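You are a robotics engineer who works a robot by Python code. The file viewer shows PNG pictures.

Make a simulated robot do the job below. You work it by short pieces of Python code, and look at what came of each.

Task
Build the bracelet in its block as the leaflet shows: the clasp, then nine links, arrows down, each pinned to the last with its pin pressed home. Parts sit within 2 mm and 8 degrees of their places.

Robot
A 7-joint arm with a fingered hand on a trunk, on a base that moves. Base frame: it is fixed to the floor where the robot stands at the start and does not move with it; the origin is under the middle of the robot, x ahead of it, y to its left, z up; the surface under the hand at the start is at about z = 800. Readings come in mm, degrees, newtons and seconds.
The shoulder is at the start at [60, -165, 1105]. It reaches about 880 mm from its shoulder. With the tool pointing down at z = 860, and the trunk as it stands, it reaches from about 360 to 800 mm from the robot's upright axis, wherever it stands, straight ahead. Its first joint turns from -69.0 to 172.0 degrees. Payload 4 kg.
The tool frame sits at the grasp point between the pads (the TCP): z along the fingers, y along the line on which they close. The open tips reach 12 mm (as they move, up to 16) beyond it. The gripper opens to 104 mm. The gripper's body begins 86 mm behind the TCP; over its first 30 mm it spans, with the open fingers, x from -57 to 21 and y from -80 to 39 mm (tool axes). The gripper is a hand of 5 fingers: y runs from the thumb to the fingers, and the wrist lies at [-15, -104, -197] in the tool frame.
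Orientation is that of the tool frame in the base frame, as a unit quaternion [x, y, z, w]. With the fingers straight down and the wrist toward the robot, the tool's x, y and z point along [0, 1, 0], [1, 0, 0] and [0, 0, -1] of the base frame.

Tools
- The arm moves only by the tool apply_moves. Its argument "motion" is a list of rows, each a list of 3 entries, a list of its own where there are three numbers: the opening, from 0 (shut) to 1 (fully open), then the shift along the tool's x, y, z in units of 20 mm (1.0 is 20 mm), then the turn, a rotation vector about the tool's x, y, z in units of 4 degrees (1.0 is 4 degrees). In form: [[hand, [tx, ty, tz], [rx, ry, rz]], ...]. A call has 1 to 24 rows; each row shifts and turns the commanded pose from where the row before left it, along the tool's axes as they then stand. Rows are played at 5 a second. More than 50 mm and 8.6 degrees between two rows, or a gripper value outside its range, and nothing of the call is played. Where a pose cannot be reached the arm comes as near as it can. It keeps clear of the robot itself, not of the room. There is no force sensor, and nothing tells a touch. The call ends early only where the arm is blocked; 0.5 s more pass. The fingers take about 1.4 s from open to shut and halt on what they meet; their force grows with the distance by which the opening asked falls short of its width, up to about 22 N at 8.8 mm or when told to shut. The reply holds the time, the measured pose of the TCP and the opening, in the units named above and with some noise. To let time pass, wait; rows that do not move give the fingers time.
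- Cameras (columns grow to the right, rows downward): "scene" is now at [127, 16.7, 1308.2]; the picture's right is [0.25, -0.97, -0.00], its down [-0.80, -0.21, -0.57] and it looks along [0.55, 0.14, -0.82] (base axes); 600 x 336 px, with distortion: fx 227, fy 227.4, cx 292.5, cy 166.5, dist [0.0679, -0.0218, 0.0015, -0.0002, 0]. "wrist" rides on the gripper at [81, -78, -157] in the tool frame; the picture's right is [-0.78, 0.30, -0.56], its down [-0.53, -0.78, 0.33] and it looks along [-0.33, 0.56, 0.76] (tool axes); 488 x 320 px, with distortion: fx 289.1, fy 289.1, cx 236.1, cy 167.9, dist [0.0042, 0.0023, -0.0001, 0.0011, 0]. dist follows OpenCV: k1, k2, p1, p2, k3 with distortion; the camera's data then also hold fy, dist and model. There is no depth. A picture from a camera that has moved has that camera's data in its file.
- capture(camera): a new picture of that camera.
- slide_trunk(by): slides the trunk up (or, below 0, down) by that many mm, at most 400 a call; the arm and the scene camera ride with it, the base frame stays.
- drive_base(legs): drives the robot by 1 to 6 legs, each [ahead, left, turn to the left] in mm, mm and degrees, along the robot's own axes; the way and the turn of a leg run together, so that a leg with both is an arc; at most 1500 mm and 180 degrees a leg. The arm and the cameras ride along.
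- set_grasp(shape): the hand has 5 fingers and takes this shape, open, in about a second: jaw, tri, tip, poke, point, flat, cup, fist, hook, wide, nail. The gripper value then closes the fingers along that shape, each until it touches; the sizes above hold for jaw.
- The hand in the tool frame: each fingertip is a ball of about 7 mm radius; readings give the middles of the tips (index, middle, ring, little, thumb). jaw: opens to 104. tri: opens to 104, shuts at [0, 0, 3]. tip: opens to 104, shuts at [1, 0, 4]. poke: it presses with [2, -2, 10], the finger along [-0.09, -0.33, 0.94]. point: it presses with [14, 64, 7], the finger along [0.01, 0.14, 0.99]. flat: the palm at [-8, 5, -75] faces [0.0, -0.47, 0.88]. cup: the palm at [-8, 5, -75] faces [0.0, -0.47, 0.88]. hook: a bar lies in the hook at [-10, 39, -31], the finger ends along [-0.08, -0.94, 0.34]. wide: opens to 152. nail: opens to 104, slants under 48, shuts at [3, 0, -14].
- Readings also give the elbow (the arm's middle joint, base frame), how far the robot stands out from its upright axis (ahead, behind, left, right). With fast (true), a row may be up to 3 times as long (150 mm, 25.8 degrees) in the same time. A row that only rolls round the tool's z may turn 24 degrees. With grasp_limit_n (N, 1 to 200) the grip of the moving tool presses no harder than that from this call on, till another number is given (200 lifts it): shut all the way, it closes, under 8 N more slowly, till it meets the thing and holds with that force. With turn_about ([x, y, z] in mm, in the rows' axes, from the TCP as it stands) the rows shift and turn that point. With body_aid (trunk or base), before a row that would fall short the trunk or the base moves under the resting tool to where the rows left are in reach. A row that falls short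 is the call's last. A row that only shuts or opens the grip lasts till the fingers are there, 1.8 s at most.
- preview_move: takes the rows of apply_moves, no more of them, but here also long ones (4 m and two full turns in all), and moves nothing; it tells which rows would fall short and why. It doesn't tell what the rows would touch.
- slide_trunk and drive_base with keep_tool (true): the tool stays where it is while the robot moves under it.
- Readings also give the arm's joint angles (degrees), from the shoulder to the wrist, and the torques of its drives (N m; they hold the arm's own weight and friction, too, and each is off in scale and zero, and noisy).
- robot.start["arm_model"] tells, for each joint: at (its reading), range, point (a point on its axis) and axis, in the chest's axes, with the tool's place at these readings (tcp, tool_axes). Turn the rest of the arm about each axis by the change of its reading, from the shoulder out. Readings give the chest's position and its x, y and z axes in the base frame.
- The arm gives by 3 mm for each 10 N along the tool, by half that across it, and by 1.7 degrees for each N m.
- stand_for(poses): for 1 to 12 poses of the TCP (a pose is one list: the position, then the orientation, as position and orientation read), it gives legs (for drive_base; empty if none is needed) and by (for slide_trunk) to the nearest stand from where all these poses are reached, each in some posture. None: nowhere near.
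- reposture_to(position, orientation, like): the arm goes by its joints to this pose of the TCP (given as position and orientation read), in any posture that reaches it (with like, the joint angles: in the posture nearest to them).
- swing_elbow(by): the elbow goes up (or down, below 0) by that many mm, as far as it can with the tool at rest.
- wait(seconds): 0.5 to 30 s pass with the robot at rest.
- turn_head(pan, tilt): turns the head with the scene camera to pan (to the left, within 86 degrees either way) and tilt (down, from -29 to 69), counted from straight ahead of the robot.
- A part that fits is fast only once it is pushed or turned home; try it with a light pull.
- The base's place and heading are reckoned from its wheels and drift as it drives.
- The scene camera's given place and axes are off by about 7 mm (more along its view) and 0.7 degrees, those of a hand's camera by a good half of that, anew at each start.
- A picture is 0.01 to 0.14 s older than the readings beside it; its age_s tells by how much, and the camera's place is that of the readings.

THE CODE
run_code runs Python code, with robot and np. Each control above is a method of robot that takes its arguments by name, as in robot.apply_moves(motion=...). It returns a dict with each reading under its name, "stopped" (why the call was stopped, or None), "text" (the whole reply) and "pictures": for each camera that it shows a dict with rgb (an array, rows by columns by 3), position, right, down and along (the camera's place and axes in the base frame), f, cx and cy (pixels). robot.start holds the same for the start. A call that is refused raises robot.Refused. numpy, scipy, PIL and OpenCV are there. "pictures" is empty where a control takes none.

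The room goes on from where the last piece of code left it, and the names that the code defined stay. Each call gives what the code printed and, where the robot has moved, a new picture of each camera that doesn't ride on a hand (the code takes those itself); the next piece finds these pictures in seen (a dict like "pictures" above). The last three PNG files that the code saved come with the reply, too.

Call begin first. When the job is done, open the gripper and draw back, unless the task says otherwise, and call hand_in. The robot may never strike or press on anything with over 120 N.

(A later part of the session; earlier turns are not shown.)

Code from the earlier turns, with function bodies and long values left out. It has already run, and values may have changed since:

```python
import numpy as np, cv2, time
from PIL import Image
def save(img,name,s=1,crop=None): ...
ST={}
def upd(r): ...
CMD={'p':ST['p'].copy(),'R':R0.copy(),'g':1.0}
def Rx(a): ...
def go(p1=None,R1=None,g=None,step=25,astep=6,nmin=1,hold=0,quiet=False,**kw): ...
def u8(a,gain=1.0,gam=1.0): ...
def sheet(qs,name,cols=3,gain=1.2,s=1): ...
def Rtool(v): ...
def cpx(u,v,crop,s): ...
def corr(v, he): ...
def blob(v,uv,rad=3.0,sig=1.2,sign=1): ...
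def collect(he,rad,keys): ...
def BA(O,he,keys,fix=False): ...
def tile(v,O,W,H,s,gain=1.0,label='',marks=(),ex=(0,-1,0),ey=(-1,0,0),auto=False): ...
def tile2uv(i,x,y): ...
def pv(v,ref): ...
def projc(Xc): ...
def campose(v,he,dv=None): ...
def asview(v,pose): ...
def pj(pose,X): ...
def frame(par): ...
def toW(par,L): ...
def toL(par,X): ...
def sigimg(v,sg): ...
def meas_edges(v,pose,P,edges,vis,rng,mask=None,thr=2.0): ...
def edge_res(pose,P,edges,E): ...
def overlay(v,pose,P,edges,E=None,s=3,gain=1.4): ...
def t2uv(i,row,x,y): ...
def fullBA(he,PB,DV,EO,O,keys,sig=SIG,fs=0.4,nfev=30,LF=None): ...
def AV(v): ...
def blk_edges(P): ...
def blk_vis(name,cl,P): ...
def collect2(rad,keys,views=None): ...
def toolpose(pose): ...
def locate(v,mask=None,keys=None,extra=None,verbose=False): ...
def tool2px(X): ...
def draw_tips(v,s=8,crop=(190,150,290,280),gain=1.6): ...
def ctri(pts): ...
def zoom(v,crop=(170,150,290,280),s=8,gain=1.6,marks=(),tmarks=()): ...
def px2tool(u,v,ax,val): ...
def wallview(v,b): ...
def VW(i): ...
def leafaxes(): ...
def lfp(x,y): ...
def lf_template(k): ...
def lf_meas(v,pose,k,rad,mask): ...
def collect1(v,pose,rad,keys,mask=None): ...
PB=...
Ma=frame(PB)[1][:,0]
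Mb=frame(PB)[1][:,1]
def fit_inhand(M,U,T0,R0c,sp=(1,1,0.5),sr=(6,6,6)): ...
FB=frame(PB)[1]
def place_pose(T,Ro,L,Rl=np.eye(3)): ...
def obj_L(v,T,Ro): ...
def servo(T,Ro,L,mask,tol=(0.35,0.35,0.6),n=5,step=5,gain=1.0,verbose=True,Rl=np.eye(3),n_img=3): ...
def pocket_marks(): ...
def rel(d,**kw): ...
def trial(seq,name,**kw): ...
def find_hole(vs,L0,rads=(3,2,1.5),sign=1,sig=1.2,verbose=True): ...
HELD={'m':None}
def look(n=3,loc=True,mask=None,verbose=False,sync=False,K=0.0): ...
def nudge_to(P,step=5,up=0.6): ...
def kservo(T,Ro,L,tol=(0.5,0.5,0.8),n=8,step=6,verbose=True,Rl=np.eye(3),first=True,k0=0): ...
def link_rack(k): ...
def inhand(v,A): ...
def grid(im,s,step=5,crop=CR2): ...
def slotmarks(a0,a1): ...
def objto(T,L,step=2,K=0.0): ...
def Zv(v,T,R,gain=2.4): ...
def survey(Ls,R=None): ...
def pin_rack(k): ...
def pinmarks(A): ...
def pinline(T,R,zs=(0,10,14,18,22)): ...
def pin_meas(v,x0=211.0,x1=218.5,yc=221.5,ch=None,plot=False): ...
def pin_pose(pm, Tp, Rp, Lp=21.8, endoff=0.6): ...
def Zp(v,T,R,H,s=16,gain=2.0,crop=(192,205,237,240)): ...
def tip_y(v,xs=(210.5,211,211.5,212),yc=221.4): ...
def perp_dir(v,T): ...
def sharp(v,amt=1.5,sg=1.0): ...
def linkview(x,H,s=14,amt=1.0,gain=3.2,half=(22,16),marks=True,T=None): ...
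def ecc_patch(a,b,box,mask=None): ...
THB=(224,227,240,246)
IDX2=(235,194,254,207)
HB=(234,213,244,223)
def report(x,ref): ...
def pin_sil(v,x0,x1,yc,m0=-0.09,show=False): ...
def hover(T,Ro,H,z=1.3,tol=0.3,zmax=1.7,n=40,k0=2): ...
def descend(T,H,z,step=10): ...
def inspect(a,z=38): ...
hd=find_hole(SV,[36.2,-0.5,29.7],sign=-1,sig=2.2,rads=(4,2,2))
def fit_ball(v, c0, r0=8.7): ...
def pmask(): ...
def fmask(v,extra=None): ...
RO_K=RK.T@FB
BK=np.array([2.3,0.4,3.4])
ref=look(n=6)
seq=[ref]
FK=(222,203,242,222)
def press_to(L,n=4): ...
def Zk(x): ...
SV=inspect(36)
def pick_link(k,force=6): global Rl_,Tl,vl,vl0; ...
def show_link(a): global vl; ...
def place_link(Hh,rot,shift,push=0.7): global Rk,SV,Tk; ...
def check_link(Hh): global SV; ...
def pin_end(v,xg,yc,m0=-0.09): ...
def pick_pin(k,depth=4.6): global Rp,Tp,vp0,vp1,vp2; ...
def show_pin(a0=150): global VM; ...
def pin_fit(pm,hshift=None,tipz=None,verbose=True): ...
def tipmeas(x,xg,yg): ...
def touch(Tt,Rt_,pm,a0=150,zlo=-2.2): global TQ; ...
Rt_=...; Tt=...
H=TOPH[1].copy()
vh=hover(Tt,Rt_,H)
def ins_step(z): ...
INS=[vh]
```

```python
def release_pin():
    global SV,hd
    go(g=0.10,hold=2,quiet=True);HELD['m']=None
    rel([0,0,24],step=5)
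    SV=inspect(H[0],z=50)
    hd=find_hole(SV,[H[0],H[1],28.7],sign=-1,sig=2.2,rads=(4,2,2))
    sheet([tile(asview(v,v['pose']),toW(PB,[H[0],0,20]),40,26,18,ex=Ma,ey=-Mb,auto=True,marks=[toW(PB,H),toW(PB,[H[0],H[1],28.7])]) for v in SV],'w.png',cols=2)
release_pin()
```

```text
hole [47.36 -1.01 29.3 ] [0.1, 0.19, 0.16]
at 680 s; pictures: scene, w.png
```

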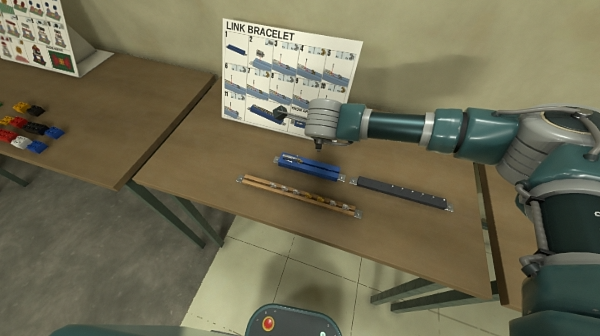

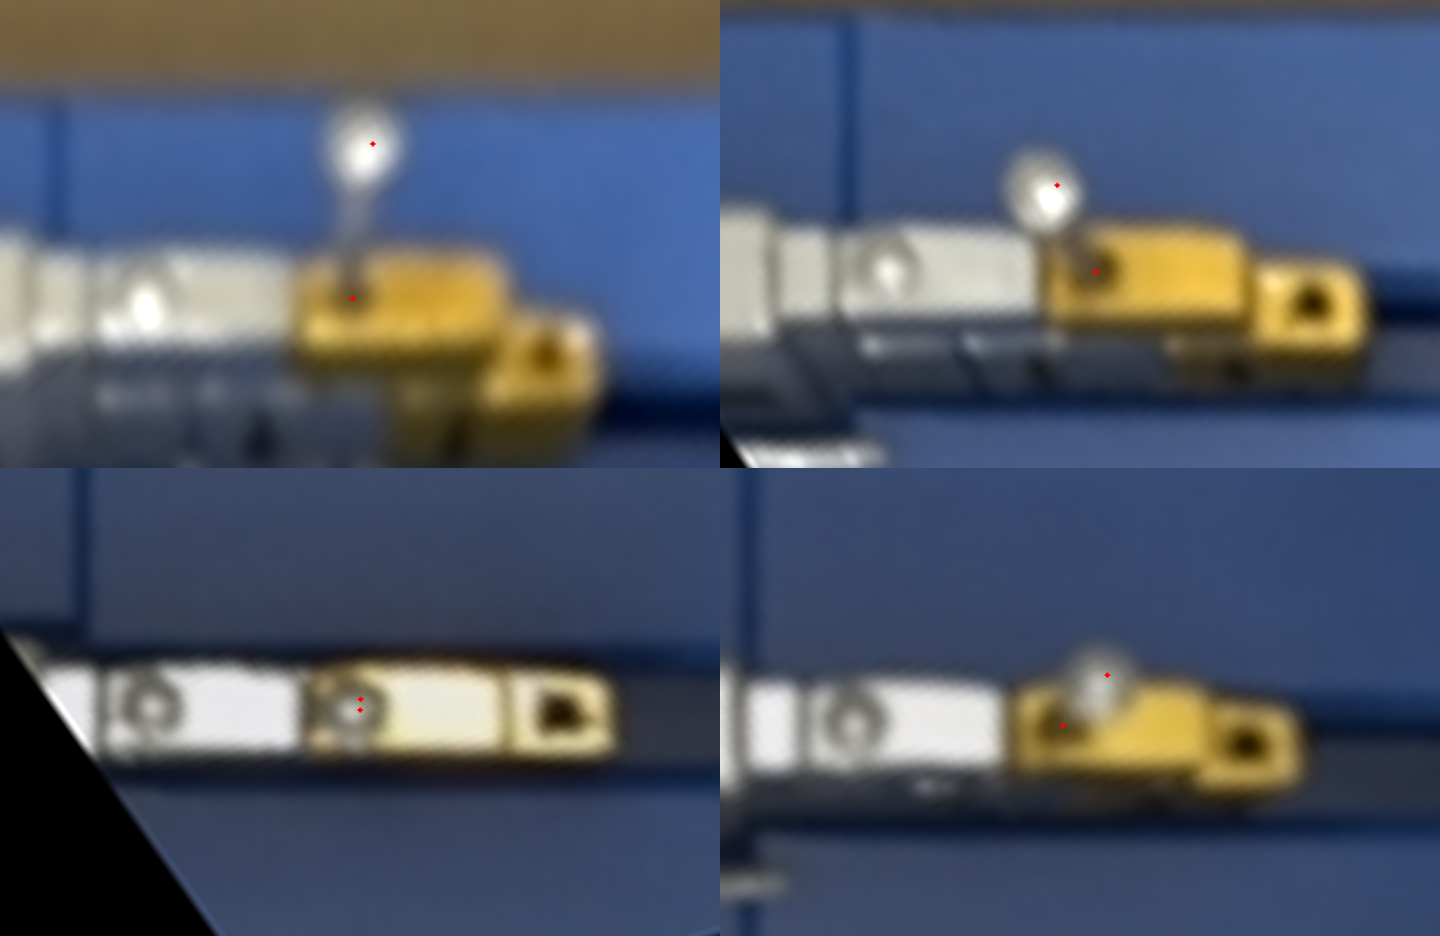

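```python
def press_prep(hd):
    global ref,seq
    l=toL(PB,CMD['p']);go(toW(PB,[hd[0]+30,10,72]),quiet=True)
    upd(robot.set_grasp(shape='poke'));CMD['g']=1.0;go(g=0,hold=2,grasp_limit_n=200,quiet=True)
    P_,R_=place_pose(BK,RO_K,hd+[0,0,35]);go(P_,R_,quiet=True)
    kservo(BK,RO_K,hd+[0,0,14],tol=(1,1,1),n=3,step=8)
    ref=kservo(BK,RO_K,hd+[0,0,8.5],tol=(0.4,0.4,0.8),n=10,first=False,k0=1);ref=look(n=4);seq=[ref]
    print(ref['j'].round(0),ref['tips'][0])
press_prep(hd)
sheet([Zk(ref)],'w.png',cols=1)
```

```text
servo [[-0.69, -1.2, 0.17], [0.03, -0.07, -0.18]] rot [ 0.2 -0.2 -0.2] sd [0.06 0.07 0.12]
 servo [[0.42, 0.29, -0.74], [-0.48, -0.18, -0.07], [-0.5, 0.48, -0.91], [0.29, 1.27, -0.46], [0.7, 0.09, 0.06], [-0.07, -0.42, -0.42], [-0.21, 0.09, -0.23]] rot [ 0.1 -0.2 -0.2] sd [0.06 0.07 0.11]
Traceback (most recent call last):
  File "code111", line 9, in <module>
    press_prep(hd)
    ~~~~~~~~~~^^^^
  File "code111", line 8, in press_prep
    print(ref['j'].round(0),ref['tips'][0])
          ^^^^^^^^^^^^^^
AttributeError: 'list' object has no attribute 'round'. Did you mean: 'count'?
at 696 s; pictures: scene
```

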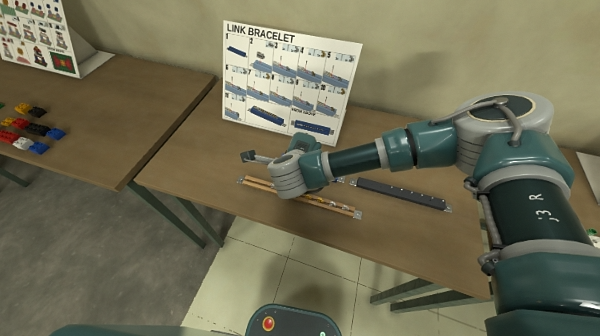

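```python
def press_prep(hd):
    global ref,seq
    l=toL(PB,CMD['p']);go(toW(PB,[hd[0]+30,10,72]),quiet=True)
    upd(robot.set_grasp(shape='poke'));CMD['g']=1.0;go(g=0,hold=2,grasp_limit_n=200,quiet=True)
    P_,R_=place_pose(BK,RO_K,hd+[0,0,35]);go(P_,R_,quiet=True)
    kservo(BK,RO_K,hd+[0,0,14],tol=(1,1,1),n=3,step=8)
    ref=kservo(BK,RO_K,hd+[0,0,8.5],tol=(0.4,0.4,0.8),n=10,first=False,k0=1);ref=look(n=4);seq=[ref]
    print(np.round(ref['j']),ref['tips'][0])
def press_steps(zs,maxlag=1.6):
    for z in zs:
        f=np.clip((z-29)/(35-29),0,1);ab=H[:2]+f*(hd[:2]-H[:2])
        x=press_to([round(ab[0],2),round(ab[1],2),z]);l=obj_L(x,BK,RO_K)[0];e=l-[ab[0],ab[1],z]
        CMD['p']=CMD['p']+FB@np.array([0.3*e[0],0.3*e[1],0])
        if e[2]>maxlag: print('lag',e[2].round(2));return False
    return True
print(np.round(ref['j']))
press_steps([35,33.3,31.5,29])
sheet([Zk(x) for x in seq[-5:]],'w.png',cols=3)
```

```text
[  82.   15. -116.  109. -161.   89.  -57.]
[47.36 -1.01 35.  ] [47.38 -1.39 34.33] finger [0.01 0.02] [  5.  -12.2  -1.2] [19.36, -0.14, 7.29, 0.99]
[47.5  -0.78 33.3 ] [47.06 -0.62 32.84] finger [0.   0.01] [  5.  -12.2  -1.2] [18.4, -0.54, 6.93, 1.1]
[47.65 -0.53 31.5 ] [47.27 -1.12 31.06] finger [0.01 0.03] [  5.  -12.2  -1.2] [19.08, -0.35, 7.23, 0.91]
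[47.85 -0.18 29.  ] [47.93 -0.05 28.6 ] finger [0.01 0.03] [  5.  -12.2  -1.2] [19.01, -0.43, 7.43, 1.12]
at 701 s; pictures: scene, w.png
```

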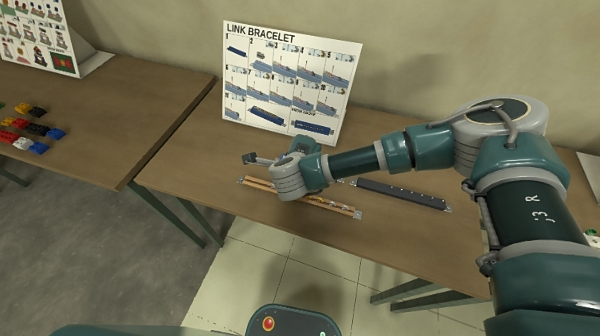

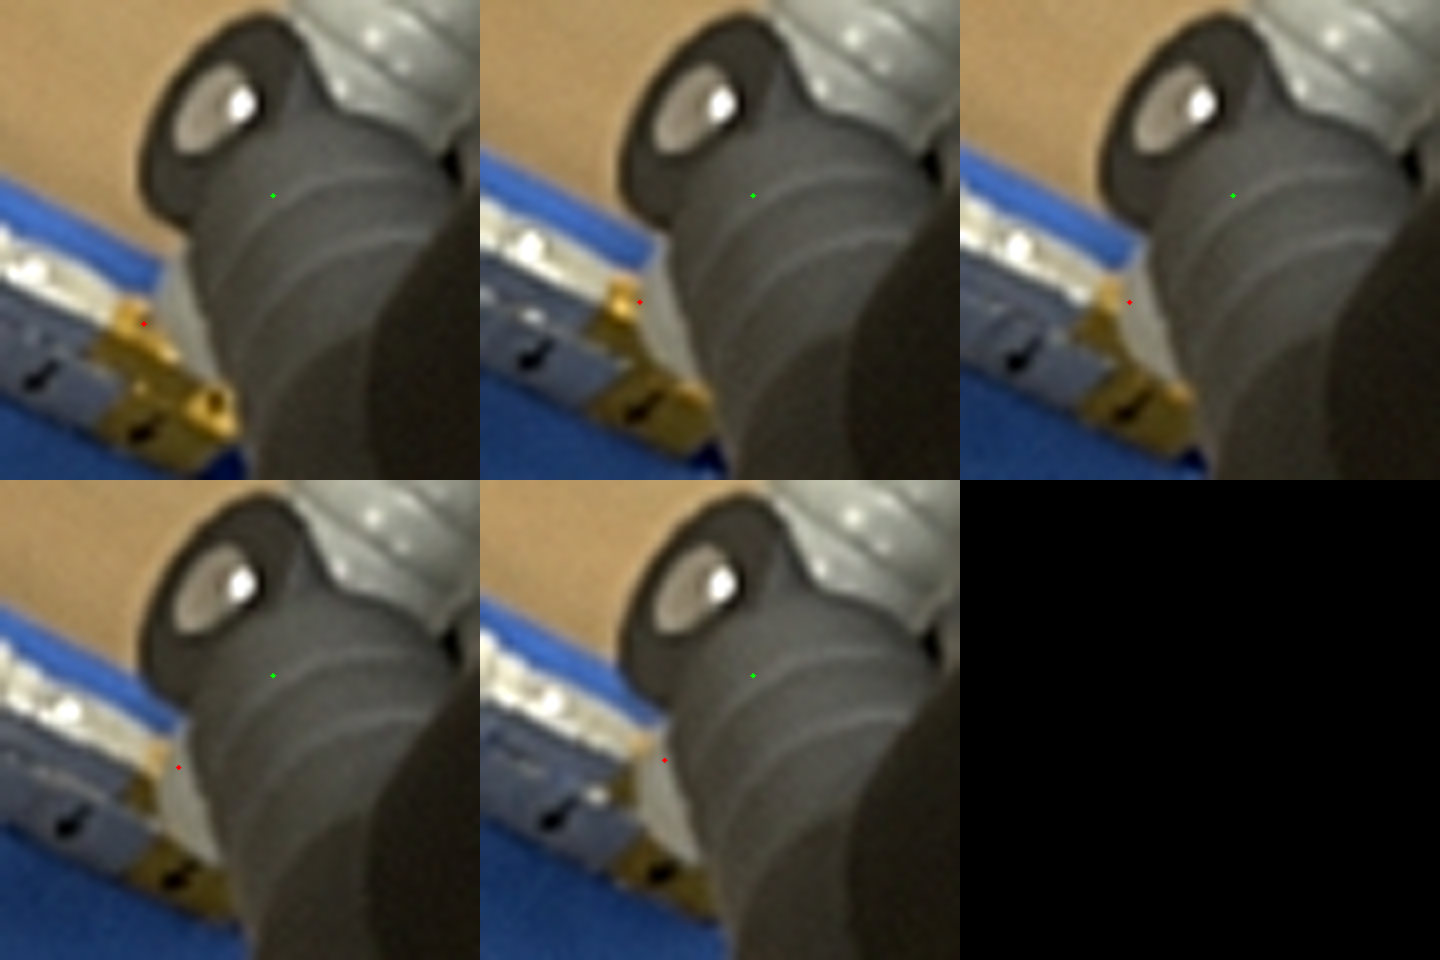

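```python
press_steps([26.5,24,22.5,21,19.5,18,16.8,15.6],maxlag=4.2)
sheet([Zk(x) for x in seq[-6:]],'w.png',cols=3)
```

```text
[47.85 -0.18 26.5 ] [47.75  0.17 26.04] finger [-0.    0.02] [  5.  -12.2  -1.2] [19.1, -0.08, 7.21, 0.83]
[47.85 -0.18 24.  ] [47.72  0.46 23.66] finger [0.01 0.  ] [  5.  -12.2  -1.2] [19.2, -0.25, 7.28, 0.85]
[47.85 -0.18 22.5 ] [48.   -0.14 22.53] finger [0.01 0.02] [  5.  -12.2  -1.2] [18.57, -0.36, 7.15, 0.81]
[47.85 -0.18 21.  ] [47.96 -0.58 21.18] finger [0.02 0.02] [  5.  -12.2  -1.2] [19.29, -0.25, 7.22, 1.14]
[47.85 -0.18 19.5 ] [47.86  0.2  19.24] finger [0.01 0.03] [  5.  -12.2  -1.2] [19.16, -0.09, 7.36, 1.04]
[47.85 -0.18 18.  ] [47.93 -0.98 18.3 ] finger [0.02 0.03] [  5.  -12.2  -1.2] [18.93, -0.38, 7.24, 1.11]
[47.85 -0.18 16.8 ] [47.66 -0.16 16.56] finger [0.02 0.02] [  5.  -12.2  -1.2] [19.14, -0.11, 7.19, 1.08]
[47.85 -0.18 15.6 ] [47.75 -0.56 15.13] finger [0.02 0.01] [  5.  -12.2  -1.2] [19.08, -0.57, 7.32, 1.13]
at 711 s; pictures: scene, w.png
```

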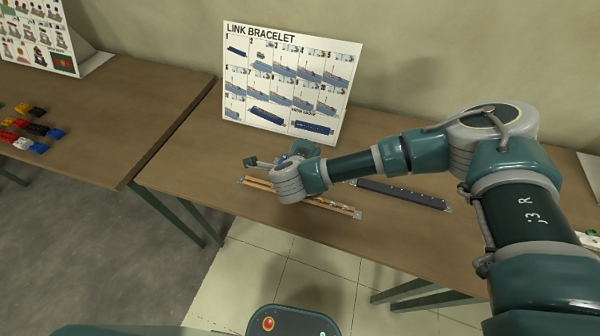

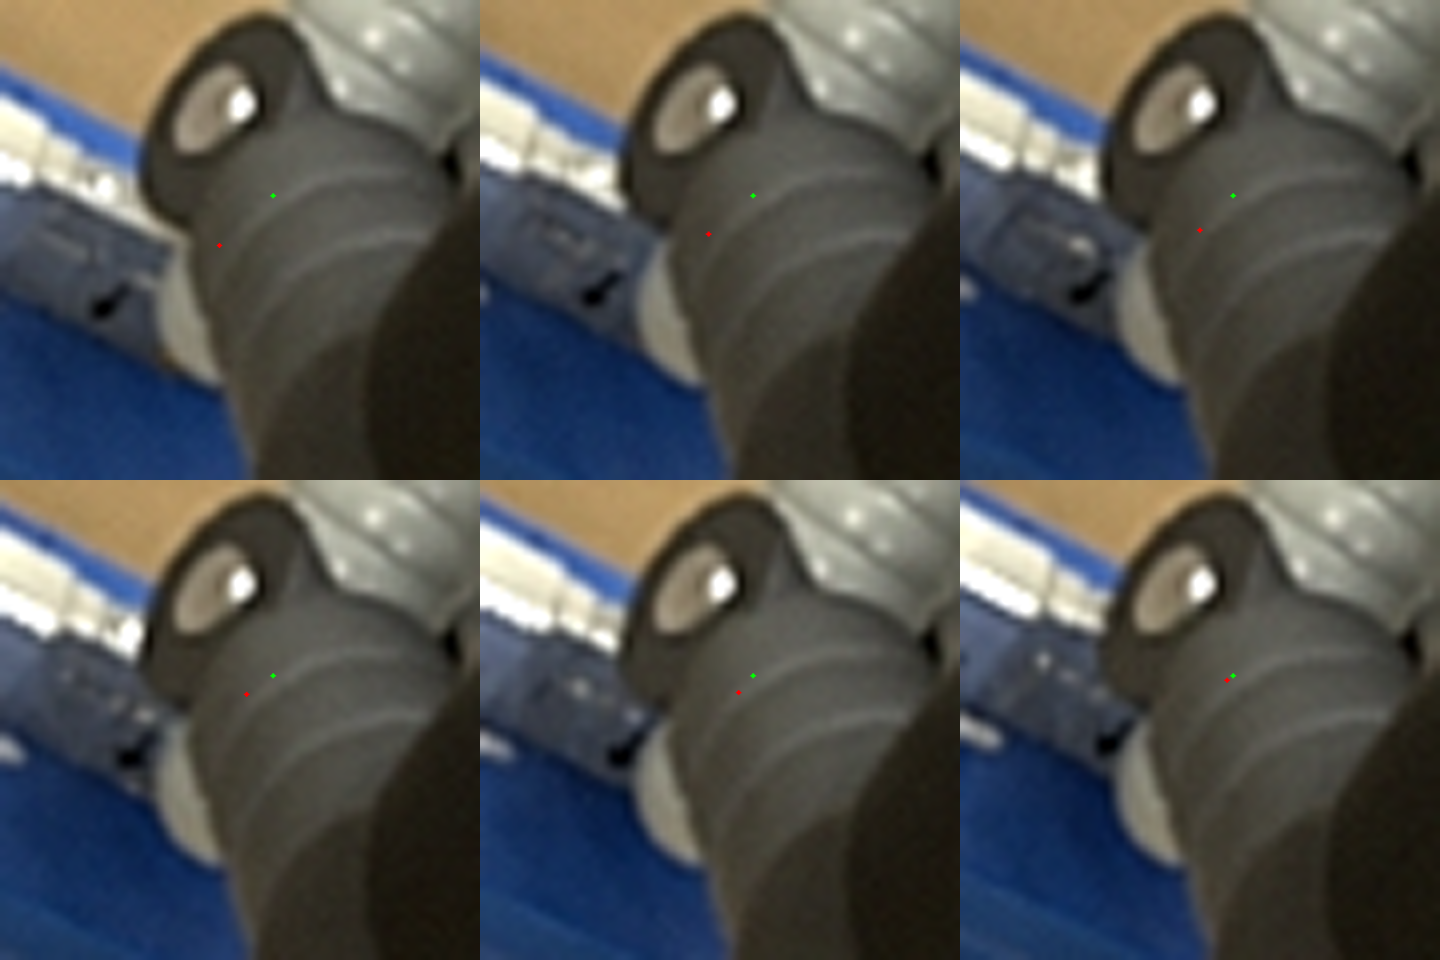

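```python
print(ST['r']['text'])
rel([0,0,14],step=3);rel([0,0,30],step=8)
x=look(n=6);print(x['tips'],x['L'])
save(u8(x['rgb'],1.8),'w.png',s=5,crop=(140,150,340,310))
```

```text
t: 710.8
position: [439.7, 179.9, 839.8]
orientation: [0.75, 0.639, 0.142, 0.1]
grip_width: 0.0
shape: poke
fingertips: [[5.0, -12.2, -1.2], [-8.8, -3.7, -46.1], [-24.6, -6.8, -55.6], [-36.5, -9.5, -61.1], [16.7, 7.1, -39.3]]
joint angles: [80.4, 13.9, -117.6, 106.6, -163.3, 87.5, -55.4]
joint torques: [19.08, -0.57, 7.32, 1.13, -0.78, 0.4, 0.24]
elbow: [298.0, -110.4, 1132.1]
trunk travel left (down, up): [-692.0, 218.0]
robot x, y, heading: [-91.4, 118.0, 0.2]
stands out: [561.0, 240.0, 240.0, 298.0]
chest position: [-86.7, 120.0, 1197.2]
chest axes: [[1.0, 0.0021, -0.0027], [-0.0021, 1.0, 0.0012], [0.0027, -0.0012, 1.0]]
head pan, tilt: [10.0, 55.1]
[[  5.  -12.2  -1.2]
 [ -8.8  -3.7 -46.1]
 [-24.6  -6.8 -55.6]
 [-36.5  -9.5 -61.1]
 [ 16.7   7.1 -39.3]] [50.98209686 -2.26957487 61.57801899]
at 714 s; pictures: scene, w.png
```

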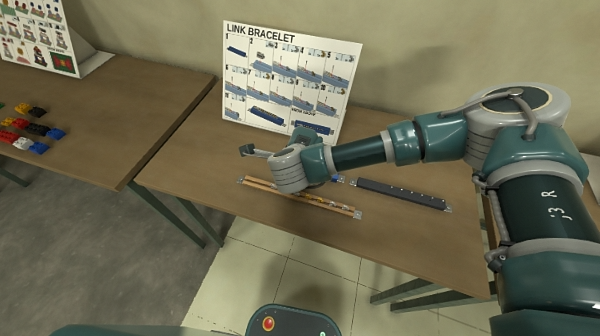

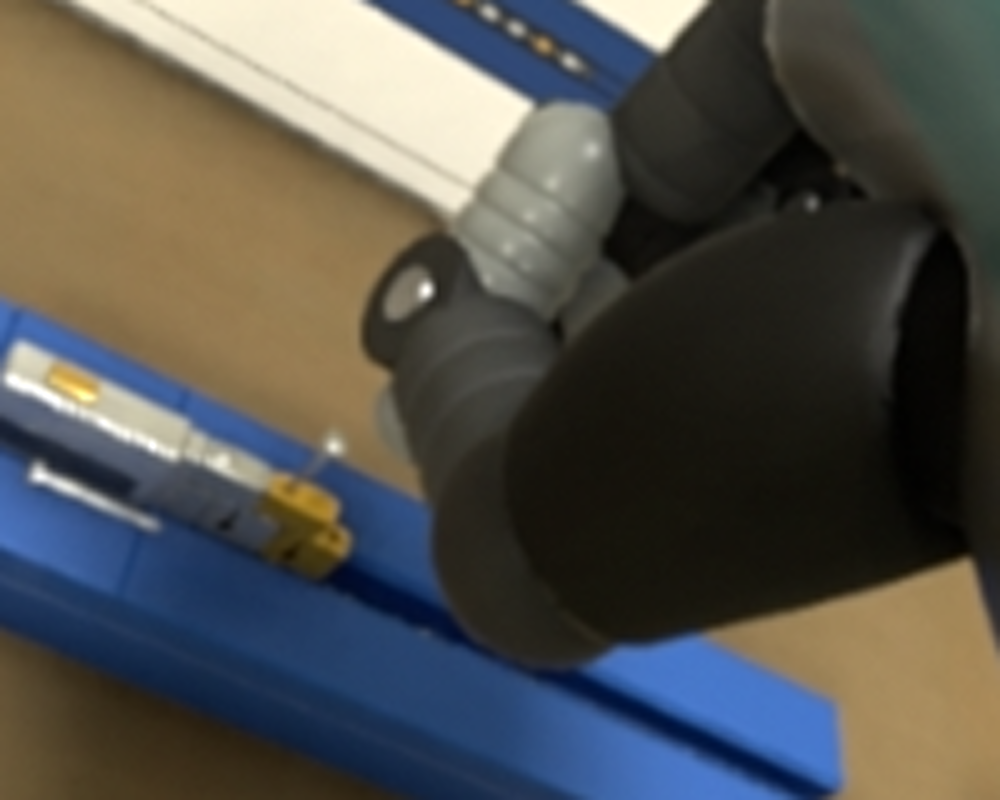

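```python
for n,o in list(globals().items()):
    L_=o if isinstance(o,list) else [o]
    for i,q in enumerate(L_[:400]):
        if isinstance(q,dict) and 'tips' in q and np.ndim(q['tips'])==2 and q['tips'][1][2]<-35 and q['tips'][4][2]<-15 and abs(q['tips'][0][1]+12.2)>0.2:
            print(n,i,np.array(q['tips']).tolist(),q.get('w'));break
rel([0,0,12],step=8)
ims=[]
for g in (1.0,0.6,0.3,0.0):
    r=go(g=g,hold=3,quiet=True);print(g,r['fingertips'],r['grip_width']);x=look(n=2);ims.append(zoom(x,crop=(160,140,340,310),s=3,gain=1.8,tmarks=[BK]))
sheet(ims,'w.png',cols=2)
```

```text
v 0 [[2.0, 0.6, 3.2], [-9.3, -4.1, -46.7], [-24.7, -6.3, -55.1], [-37.1, -9.2, -61.9], [6.0, -2.6, -40.9]] 0.0
v2 0 [[2.0, 0.6, 3.2], [-9.3, -4.1, -46.7], [-24.7, -6.3, -55.1], [-37.1, -9.2, -61.9], [6.0, -2.6, -40.9]] 0.0
1.0 [[5.0, -12.2, -1.2], [-8.8, -3.7, -46.1], [-24.6, -6.8, -55.6], [-36.5, -9.5, -61.1], [16.7, 7.1, -39.3]] 0.0
0.6 [[5.0, -12.2, -1.2], [-8.8, -3.7, -46.1], [-24.6, -6.8, -55.6], [-36.5, -9.5, -61.1], [16.7, 7.1, -39.3]] 0.0
0.3 [[5.0, -12.2, -1.2], [-8.8, -3.7, -46.1], [-24.6, -6.8, -55.6], [-36.5, -9.5, -61.1], [16.7, 7.1, -39.3]] 0.0
0.0 [[5.0, -12.2, -1.2], [-8.8, -3.7, -46.1], [-24.6, -6.8, -55.6], [-36.5, -9.5, -61.1], [16.7, 7.1, -39.3]] 0.0
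at 735 s; pictures: scene, w.png
```

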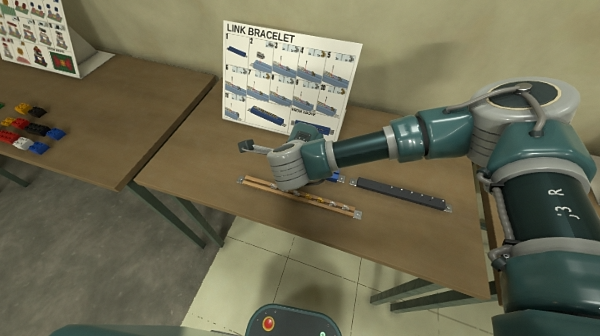

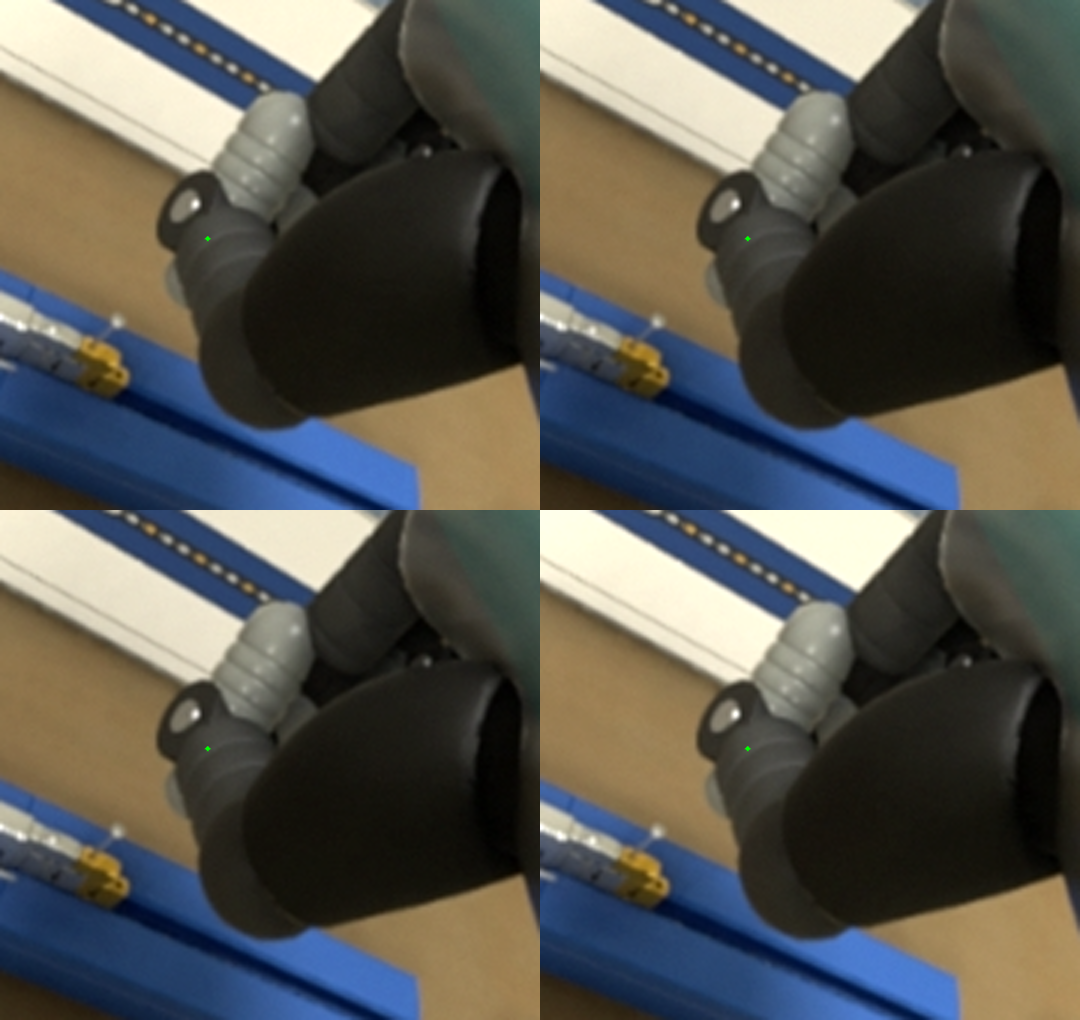

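```python
rel([0,0,15],step=8)
r=upd(robot.set_grasp(shape='tip'));CMD['g']=1.0;print(r['fingertips'])
r=go(g=1.0,hold=3,quiet=True);print(r['fingertips'])
r=upd(robot.set_grasp(shape='poke'));print(r['fingertips'])
r=go(g=0,hold=2,grasp_limit_n=200,quiet=True);print(r['fingertips'])
x=look(n=4);Image.fromarray(zoom(x,crop=(140,140,340,310),s=5,gain=1.8,tmarks=[BK])).save('w.png')
```

```text
[[0.0, 51.3, 3.2], [-8.8, -3.7, -46.1], [-24.6, -6.8, -55.6], [-35.5, -9.3, -61.6], [0.7, -56.1, 2.6]]
[[1.8, 58.5, 2.2], [-8.8, -3.7, -46.1], [-24.6, -6.8, -55.6], [-35.7, -7.8, -62.4], [0.3, -59.2, 2.4]]
[[0.9, 6.3, 4.3], [-8.9, -2.1, -41.2], [-25.0, -6.7, -51.8], [-37.4, -7.6, -56.7], [10.5, 2.5, -37.2]]
[[2.6, 0.5, 2.6], [-9.3, -3.7, -47.3], [-24.4, -6.7, -55.1], [-37.4, -8.7, -61.0], [6.4, -3.4, -40.6]]
at 741 s; pictures: scene, w.png
```

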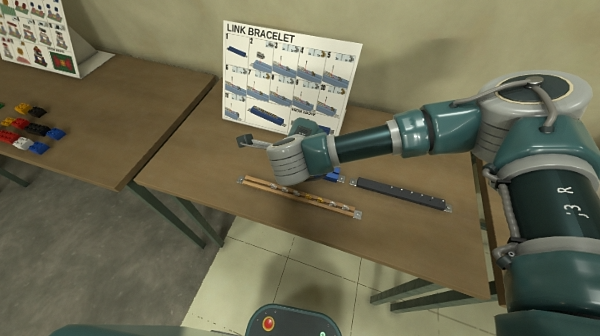

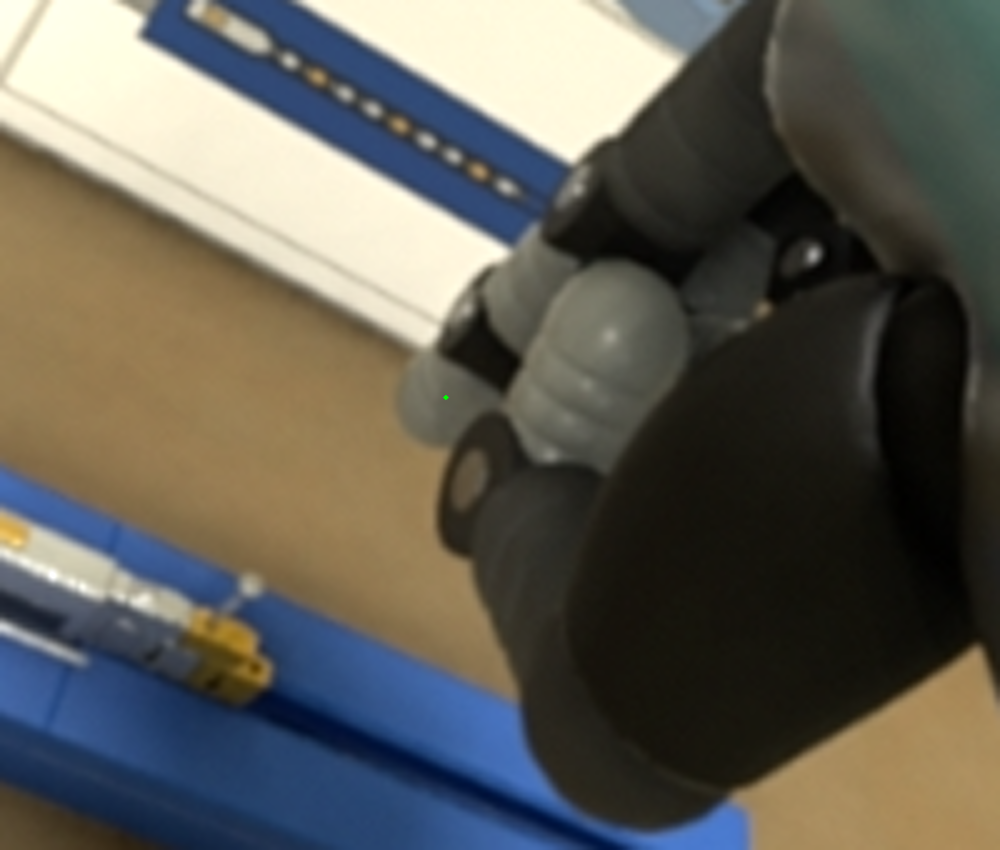

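```python
def head_check(z0=28.7):
    global SV,hd
    SV=inspect(H[0],z=52)
    hd=find_hole(SV,[H[0],H[1],z0],sign=-1,sig=2.2,rads=(4,2,2))
    sheet([tile(asview(v,v['pose']),toW(PB,[H[0],0,20]),40,26,18,ex=Ma,ey=-Mb,auto=True,marks=[toW(PB,H),toW(PB,hd if hd is not None else H)]) for v in SV],'w.png',cols=2)
head_check(27.5)
```

```text
hole [47.43 -0.95 29.34] [0.05, 0.07]
at 747 s; pictures: scene, w.png
```

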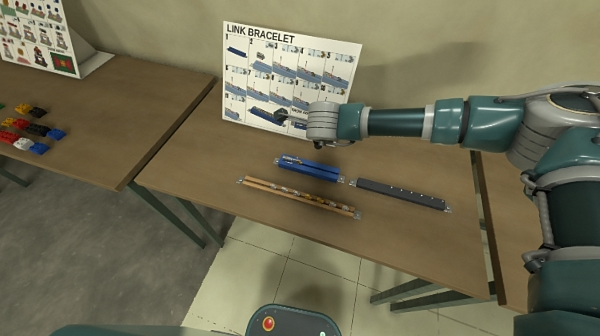

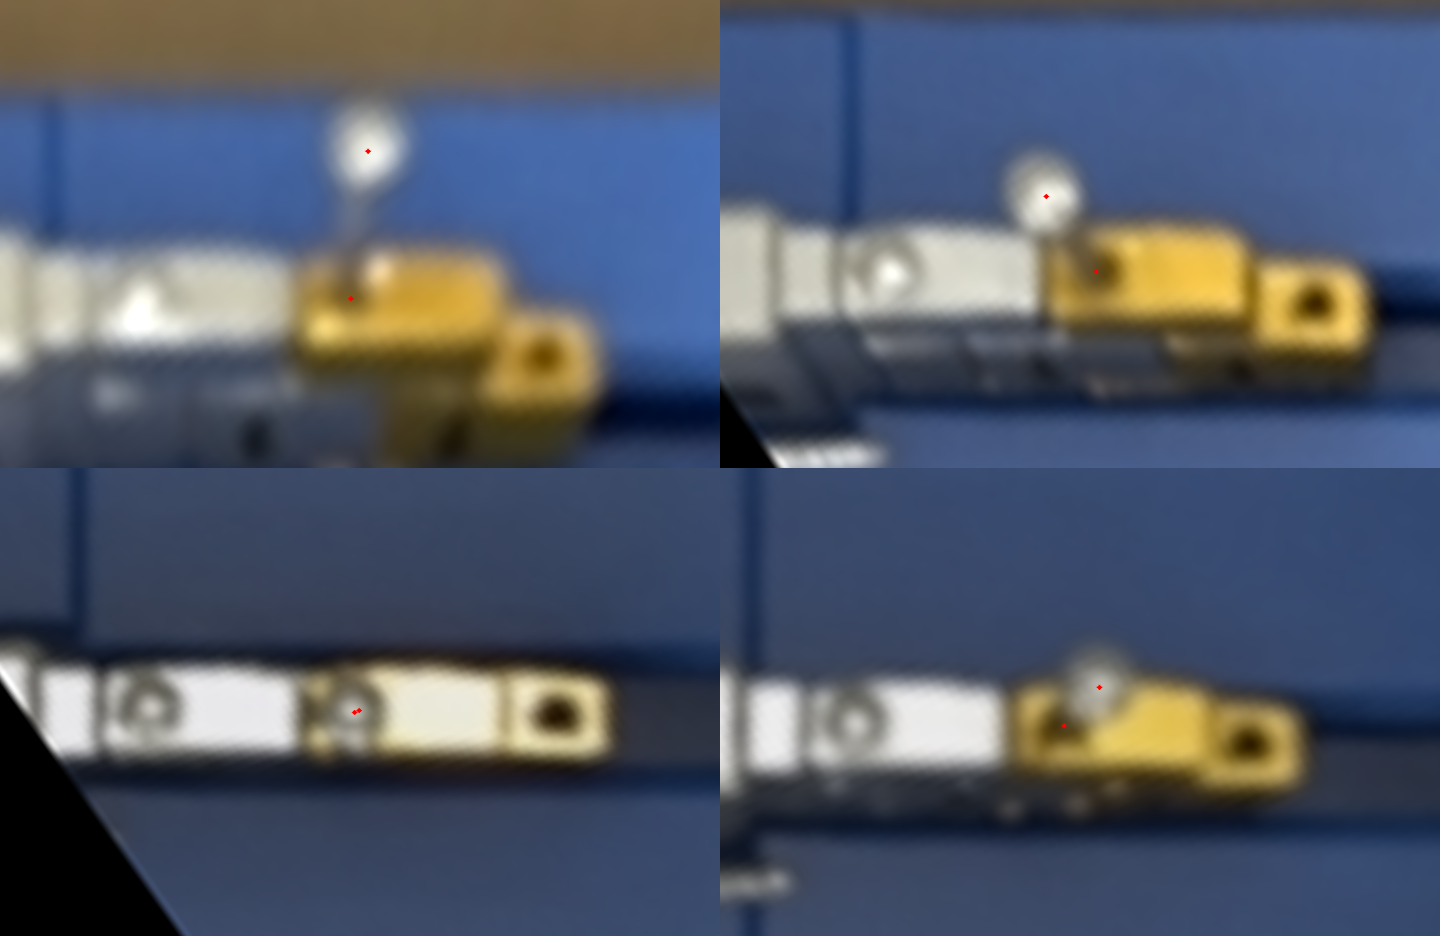

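```python
def poke_ok():
    t=np.array(ST['r']['fingertips']);return ST['r']['shape']=='poke' and np.linalg.norm(t[0]-BK)<2.2 and np.linalg.norm(t[4]-[6.2,-3,-40.7])<3
def to_poke():
    for i in range(3):
        if poke_ok(): return
        if ST['r']['shape']=='poke': upd(robot.set_grasp(shape='tip'));CMD['g']=1.0
        go(g=1.0,hold=4,quiet=True)
        upd(robot.set_grasp(shape='poke'));go(g=0,hold=3,grasp_limit_n=200,quiet=True)
    assert poke_ok(),ST['r']['fingertips']
def press_prep(hd):
    global ref,seq
    go(toW(PB,[hd[0]+30,10,75]),quiet=True);to_poke()
    P_,R_=place_pose(BK,RO_K,hd+[0,0,35]);go(P_,R_,quiet=True)
    kservo(BK,RO_K,hd+[0,0,14],tol=(1,1,1),n=3,step=8)
    ref=kservo(BK,RO_K,hd+[0,0,8.5],tol=(0.4,0.4,0.8),n=10,first=False,k0=1);ref=look(n=4);seq=[ref]
    print(np.round(ref['j']),ref['tips'][0]);assert poke_ok()
press_prep(hd)
press_steps([35,33.3,31.5,29])
sheet([Zk(x) for x in seq[-5:]],'w.png',cols=3)
```

```text
servo [[0.31, 0.75, -2.1], [-0.47, 0.14, 0.44]] rot [ 0.3 -0.1  0.1] sd [0.06 0.07 0.12]
 servo [[-0.14, -1.08, 0.57], [0.6, 0.04, 0.24], [-0.64, 0.48, 0.99], [-0.65, 0.42, 0.92], [0.48, 0.59, 0.37], [-0.34, 0.09, -0.06]] rot [ 0.3 -0.2  0. ] sd [0.06 0.07 0.11]
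[  82.   15. -116.  109. -162.   89.  -57.] [2.6 0.5 2.6]
[47.43 -0.95 35.  ] [47.03 -0.83 35.79] finger [ 1.01 -2.18] [2.5 0.9 3.2] [18.05, -0.03, 7.0, 0.75]
[47.55 -0.73 33.3 ] [48.27 -0.92 34.37] finger [0.06 0.45] [ 1.9 -1.2  3. ] [17.63, -0.37, 6.17, 0.92]
[47.68 -0.5  31.5 ] [47.03 -0.76 32.61] finger [ 0.45 -0.55] [2.  0.4 3.1] [17.9, -0.41, 6.77, 1.01]
[47.85 -0.18 29.  ] [47.77  0.28 29.54] finger [ 1.26 -2.99] [2.8 3.1 4.3] [17.67, 0.01, 6.32, 0.91]
at 764 s; pictures: scene, w.png
```

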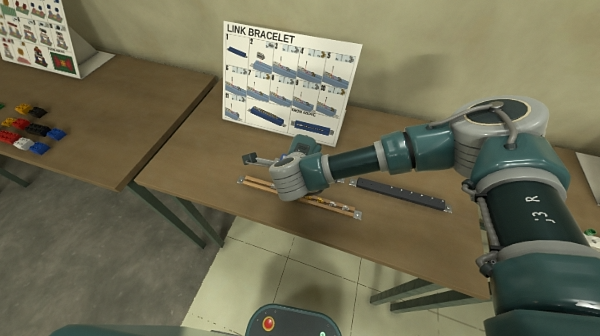

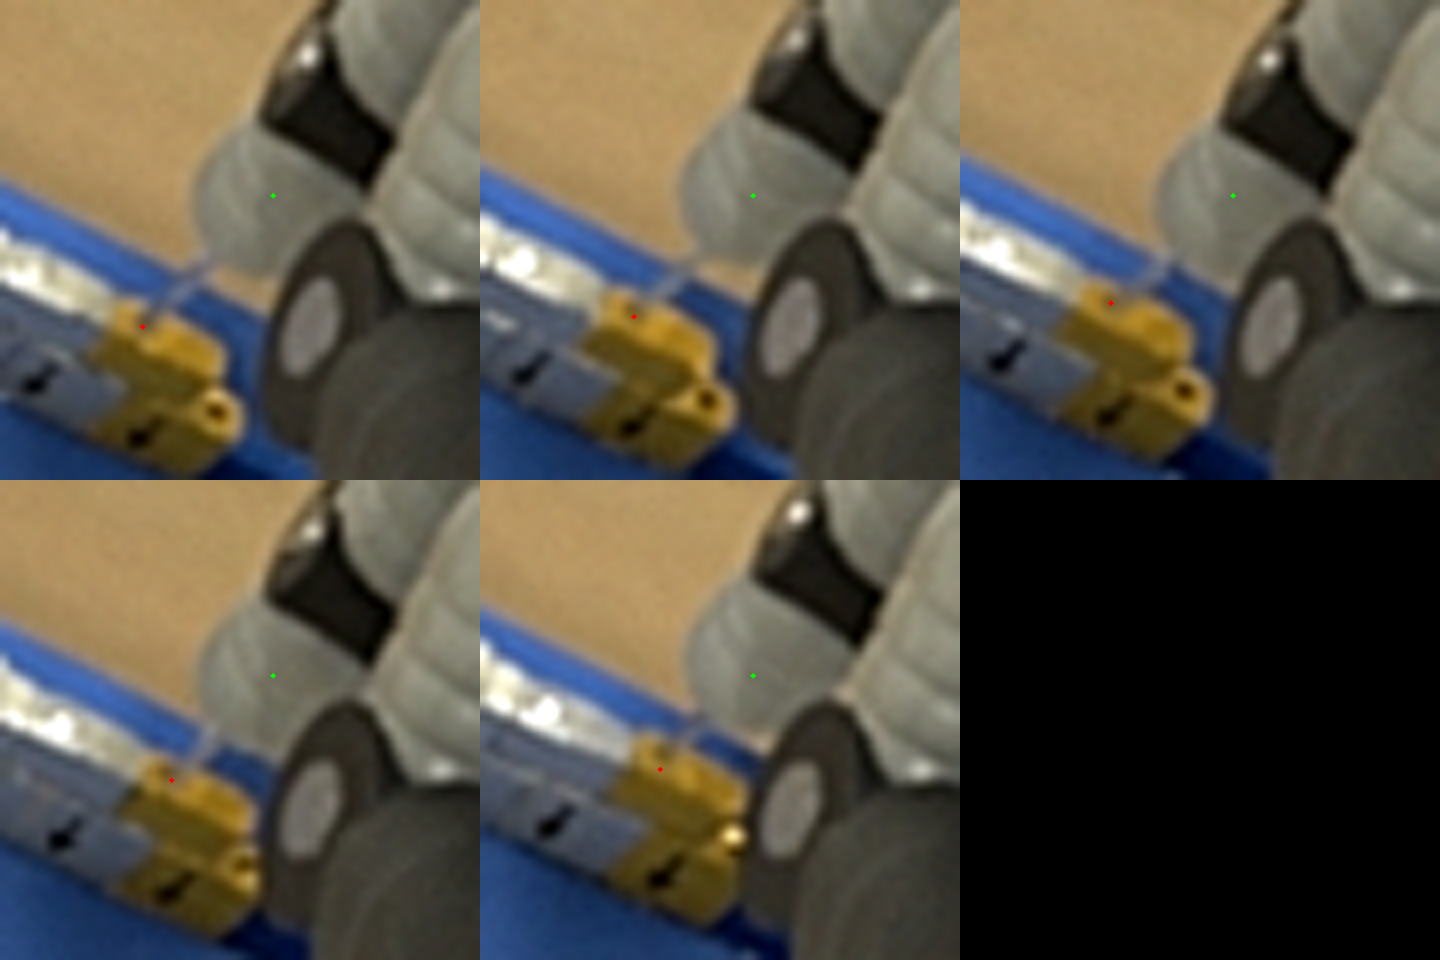

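```python
for i in range(4):
    upd(robot.wait(seconds=0.5));x=look(n=2);print(obj_L(x,BK,RO_K)[0].round(2),ecc_patch(ref,x,FK).round(2),x['tips'][0],x['tips'][4])
u=tool2px(BK);J=np.array([tool2px(BK+RO_K[:,i])-u for i in range(3)]).T;print(J.round(2))
```

```text
[47.79  0.32 29.57] [ 0.21 -0.05] [1.7 0.3 3.4] [  5.8  -3.6 -41.1]
[47.77  0.35 29.48] [-0.05  0.78] [1.8 0.1 3. ] [  5.8  -3.6 -41.1]
[47.76  0.3  29.49] [ 0.47 -0.71] [1.8 1.8 3.2] [  5.8  -3.6 -41.1]
[47.76  0.31 29.46] [ 0.63 -1.42] [2.6 1.6 4.1] [  5.8  -3.6 -41.1]
[[ 1.19  0.17  0.77]
 [ 0.63 -1.08 -0.74]]
at 768 s; pictures: scene
```

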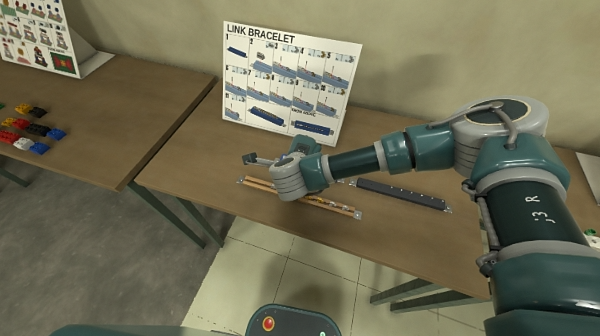

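```python
press_steps([26.5,24,22.5,21,19.5,18,16.8,15.6],maxlag=4.2)
sheet([Zk(x) for x in seq[-6:]],'w.png',cols=3)
```

```text
[47.85 -0.18 26.5 ] [47.62 -0.01 28.  ] finger [ 0.8 -1.7] [2.7 3.9 4. ] [16.93, 0.06, 5.76, 0.97]
[47.85 -0.18 24.  ] [48.09 -0.02 26.64] finger [ 0.66 -1.54] [2.4 2.8 4. ] [16.3, 0.26, 5.05, 0.7]
[47.85 -0.18 22.5 ] [47.43  0.64 25.78] finger [ 0.75 -1.91] [2.4 2.8 4. ] [15.51, 0.08, 4.66, 0.81]
[47.85 -0.18 21.  ] [47.81 -0.21 22.86] finger [ 0.55 -1.18] [1.7 1.8 3.5] [15.34, 0.35, 4.71, 0.7]
[47.85 -0.18 19.5 ] [47.87 -0.2  22.68] finger [ 0.68 -1.74] [2.3 3.3 3.7] [15.5, 0.14, 4.98, 1.07]
[47.85 -0.18 18.  ] [47.88 -0.28 20.49] finger [ 0.67 -1.58] [2.3 3.3 3.7] [15.34, 0.63, 4.55, 0.88]
[47.85 -0.18 16.8 ] [47.57 -0.5  19.95] finger [ 0.71 -1.84] [2.3 3.3 3.7] [15.66, -0.07, 4.51, 0.78]
[47.85 -0.18 15.6 ] [48.07  1.01 14.92] finger [ 1.26 -2.67] [1.8 3.4 3.3] [18.06, -1.4, 6.83, 2.13]
at 778 s; pictures: scene, w.png
```

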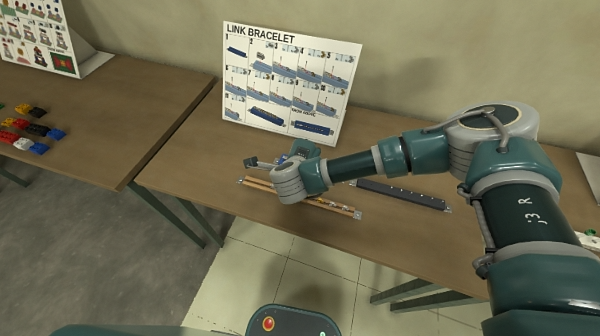

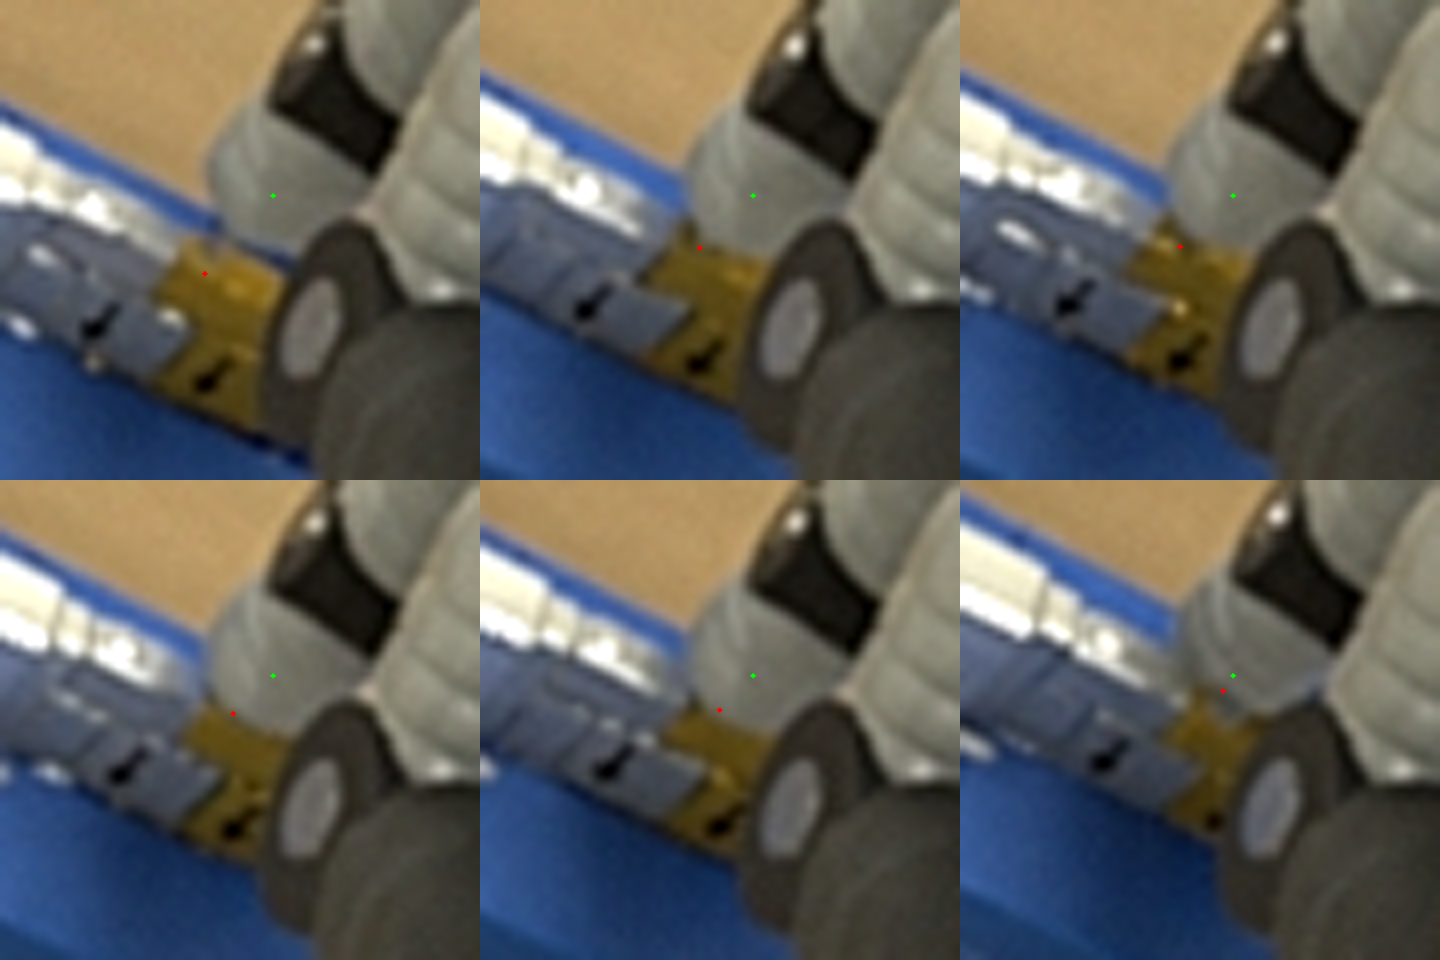

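```python
rel([0,2.5,4],step=1.5);rel([0,0,14],step=3);rel([0,0,22],step=8)
def final_check(a):
    global SV
    SV=inspect(a,z=40)
    sheet([tile(asview(v,v['pose']),toW(PB,[a,0,13.9]),46,26,16,ex=Ma,ey=-Mb,auto=True,marks=[toW(PB,H)]) for v in SV],'w.png',cols=2)
    return find_hole(SV,[a+12,0,7.7])
final_check(H[0])
```

```text
hole [60.31  0.15  7.44] [0.03, 0.18, 0.12, 0.05]
at 788 s; pictures: scene, w.png
```

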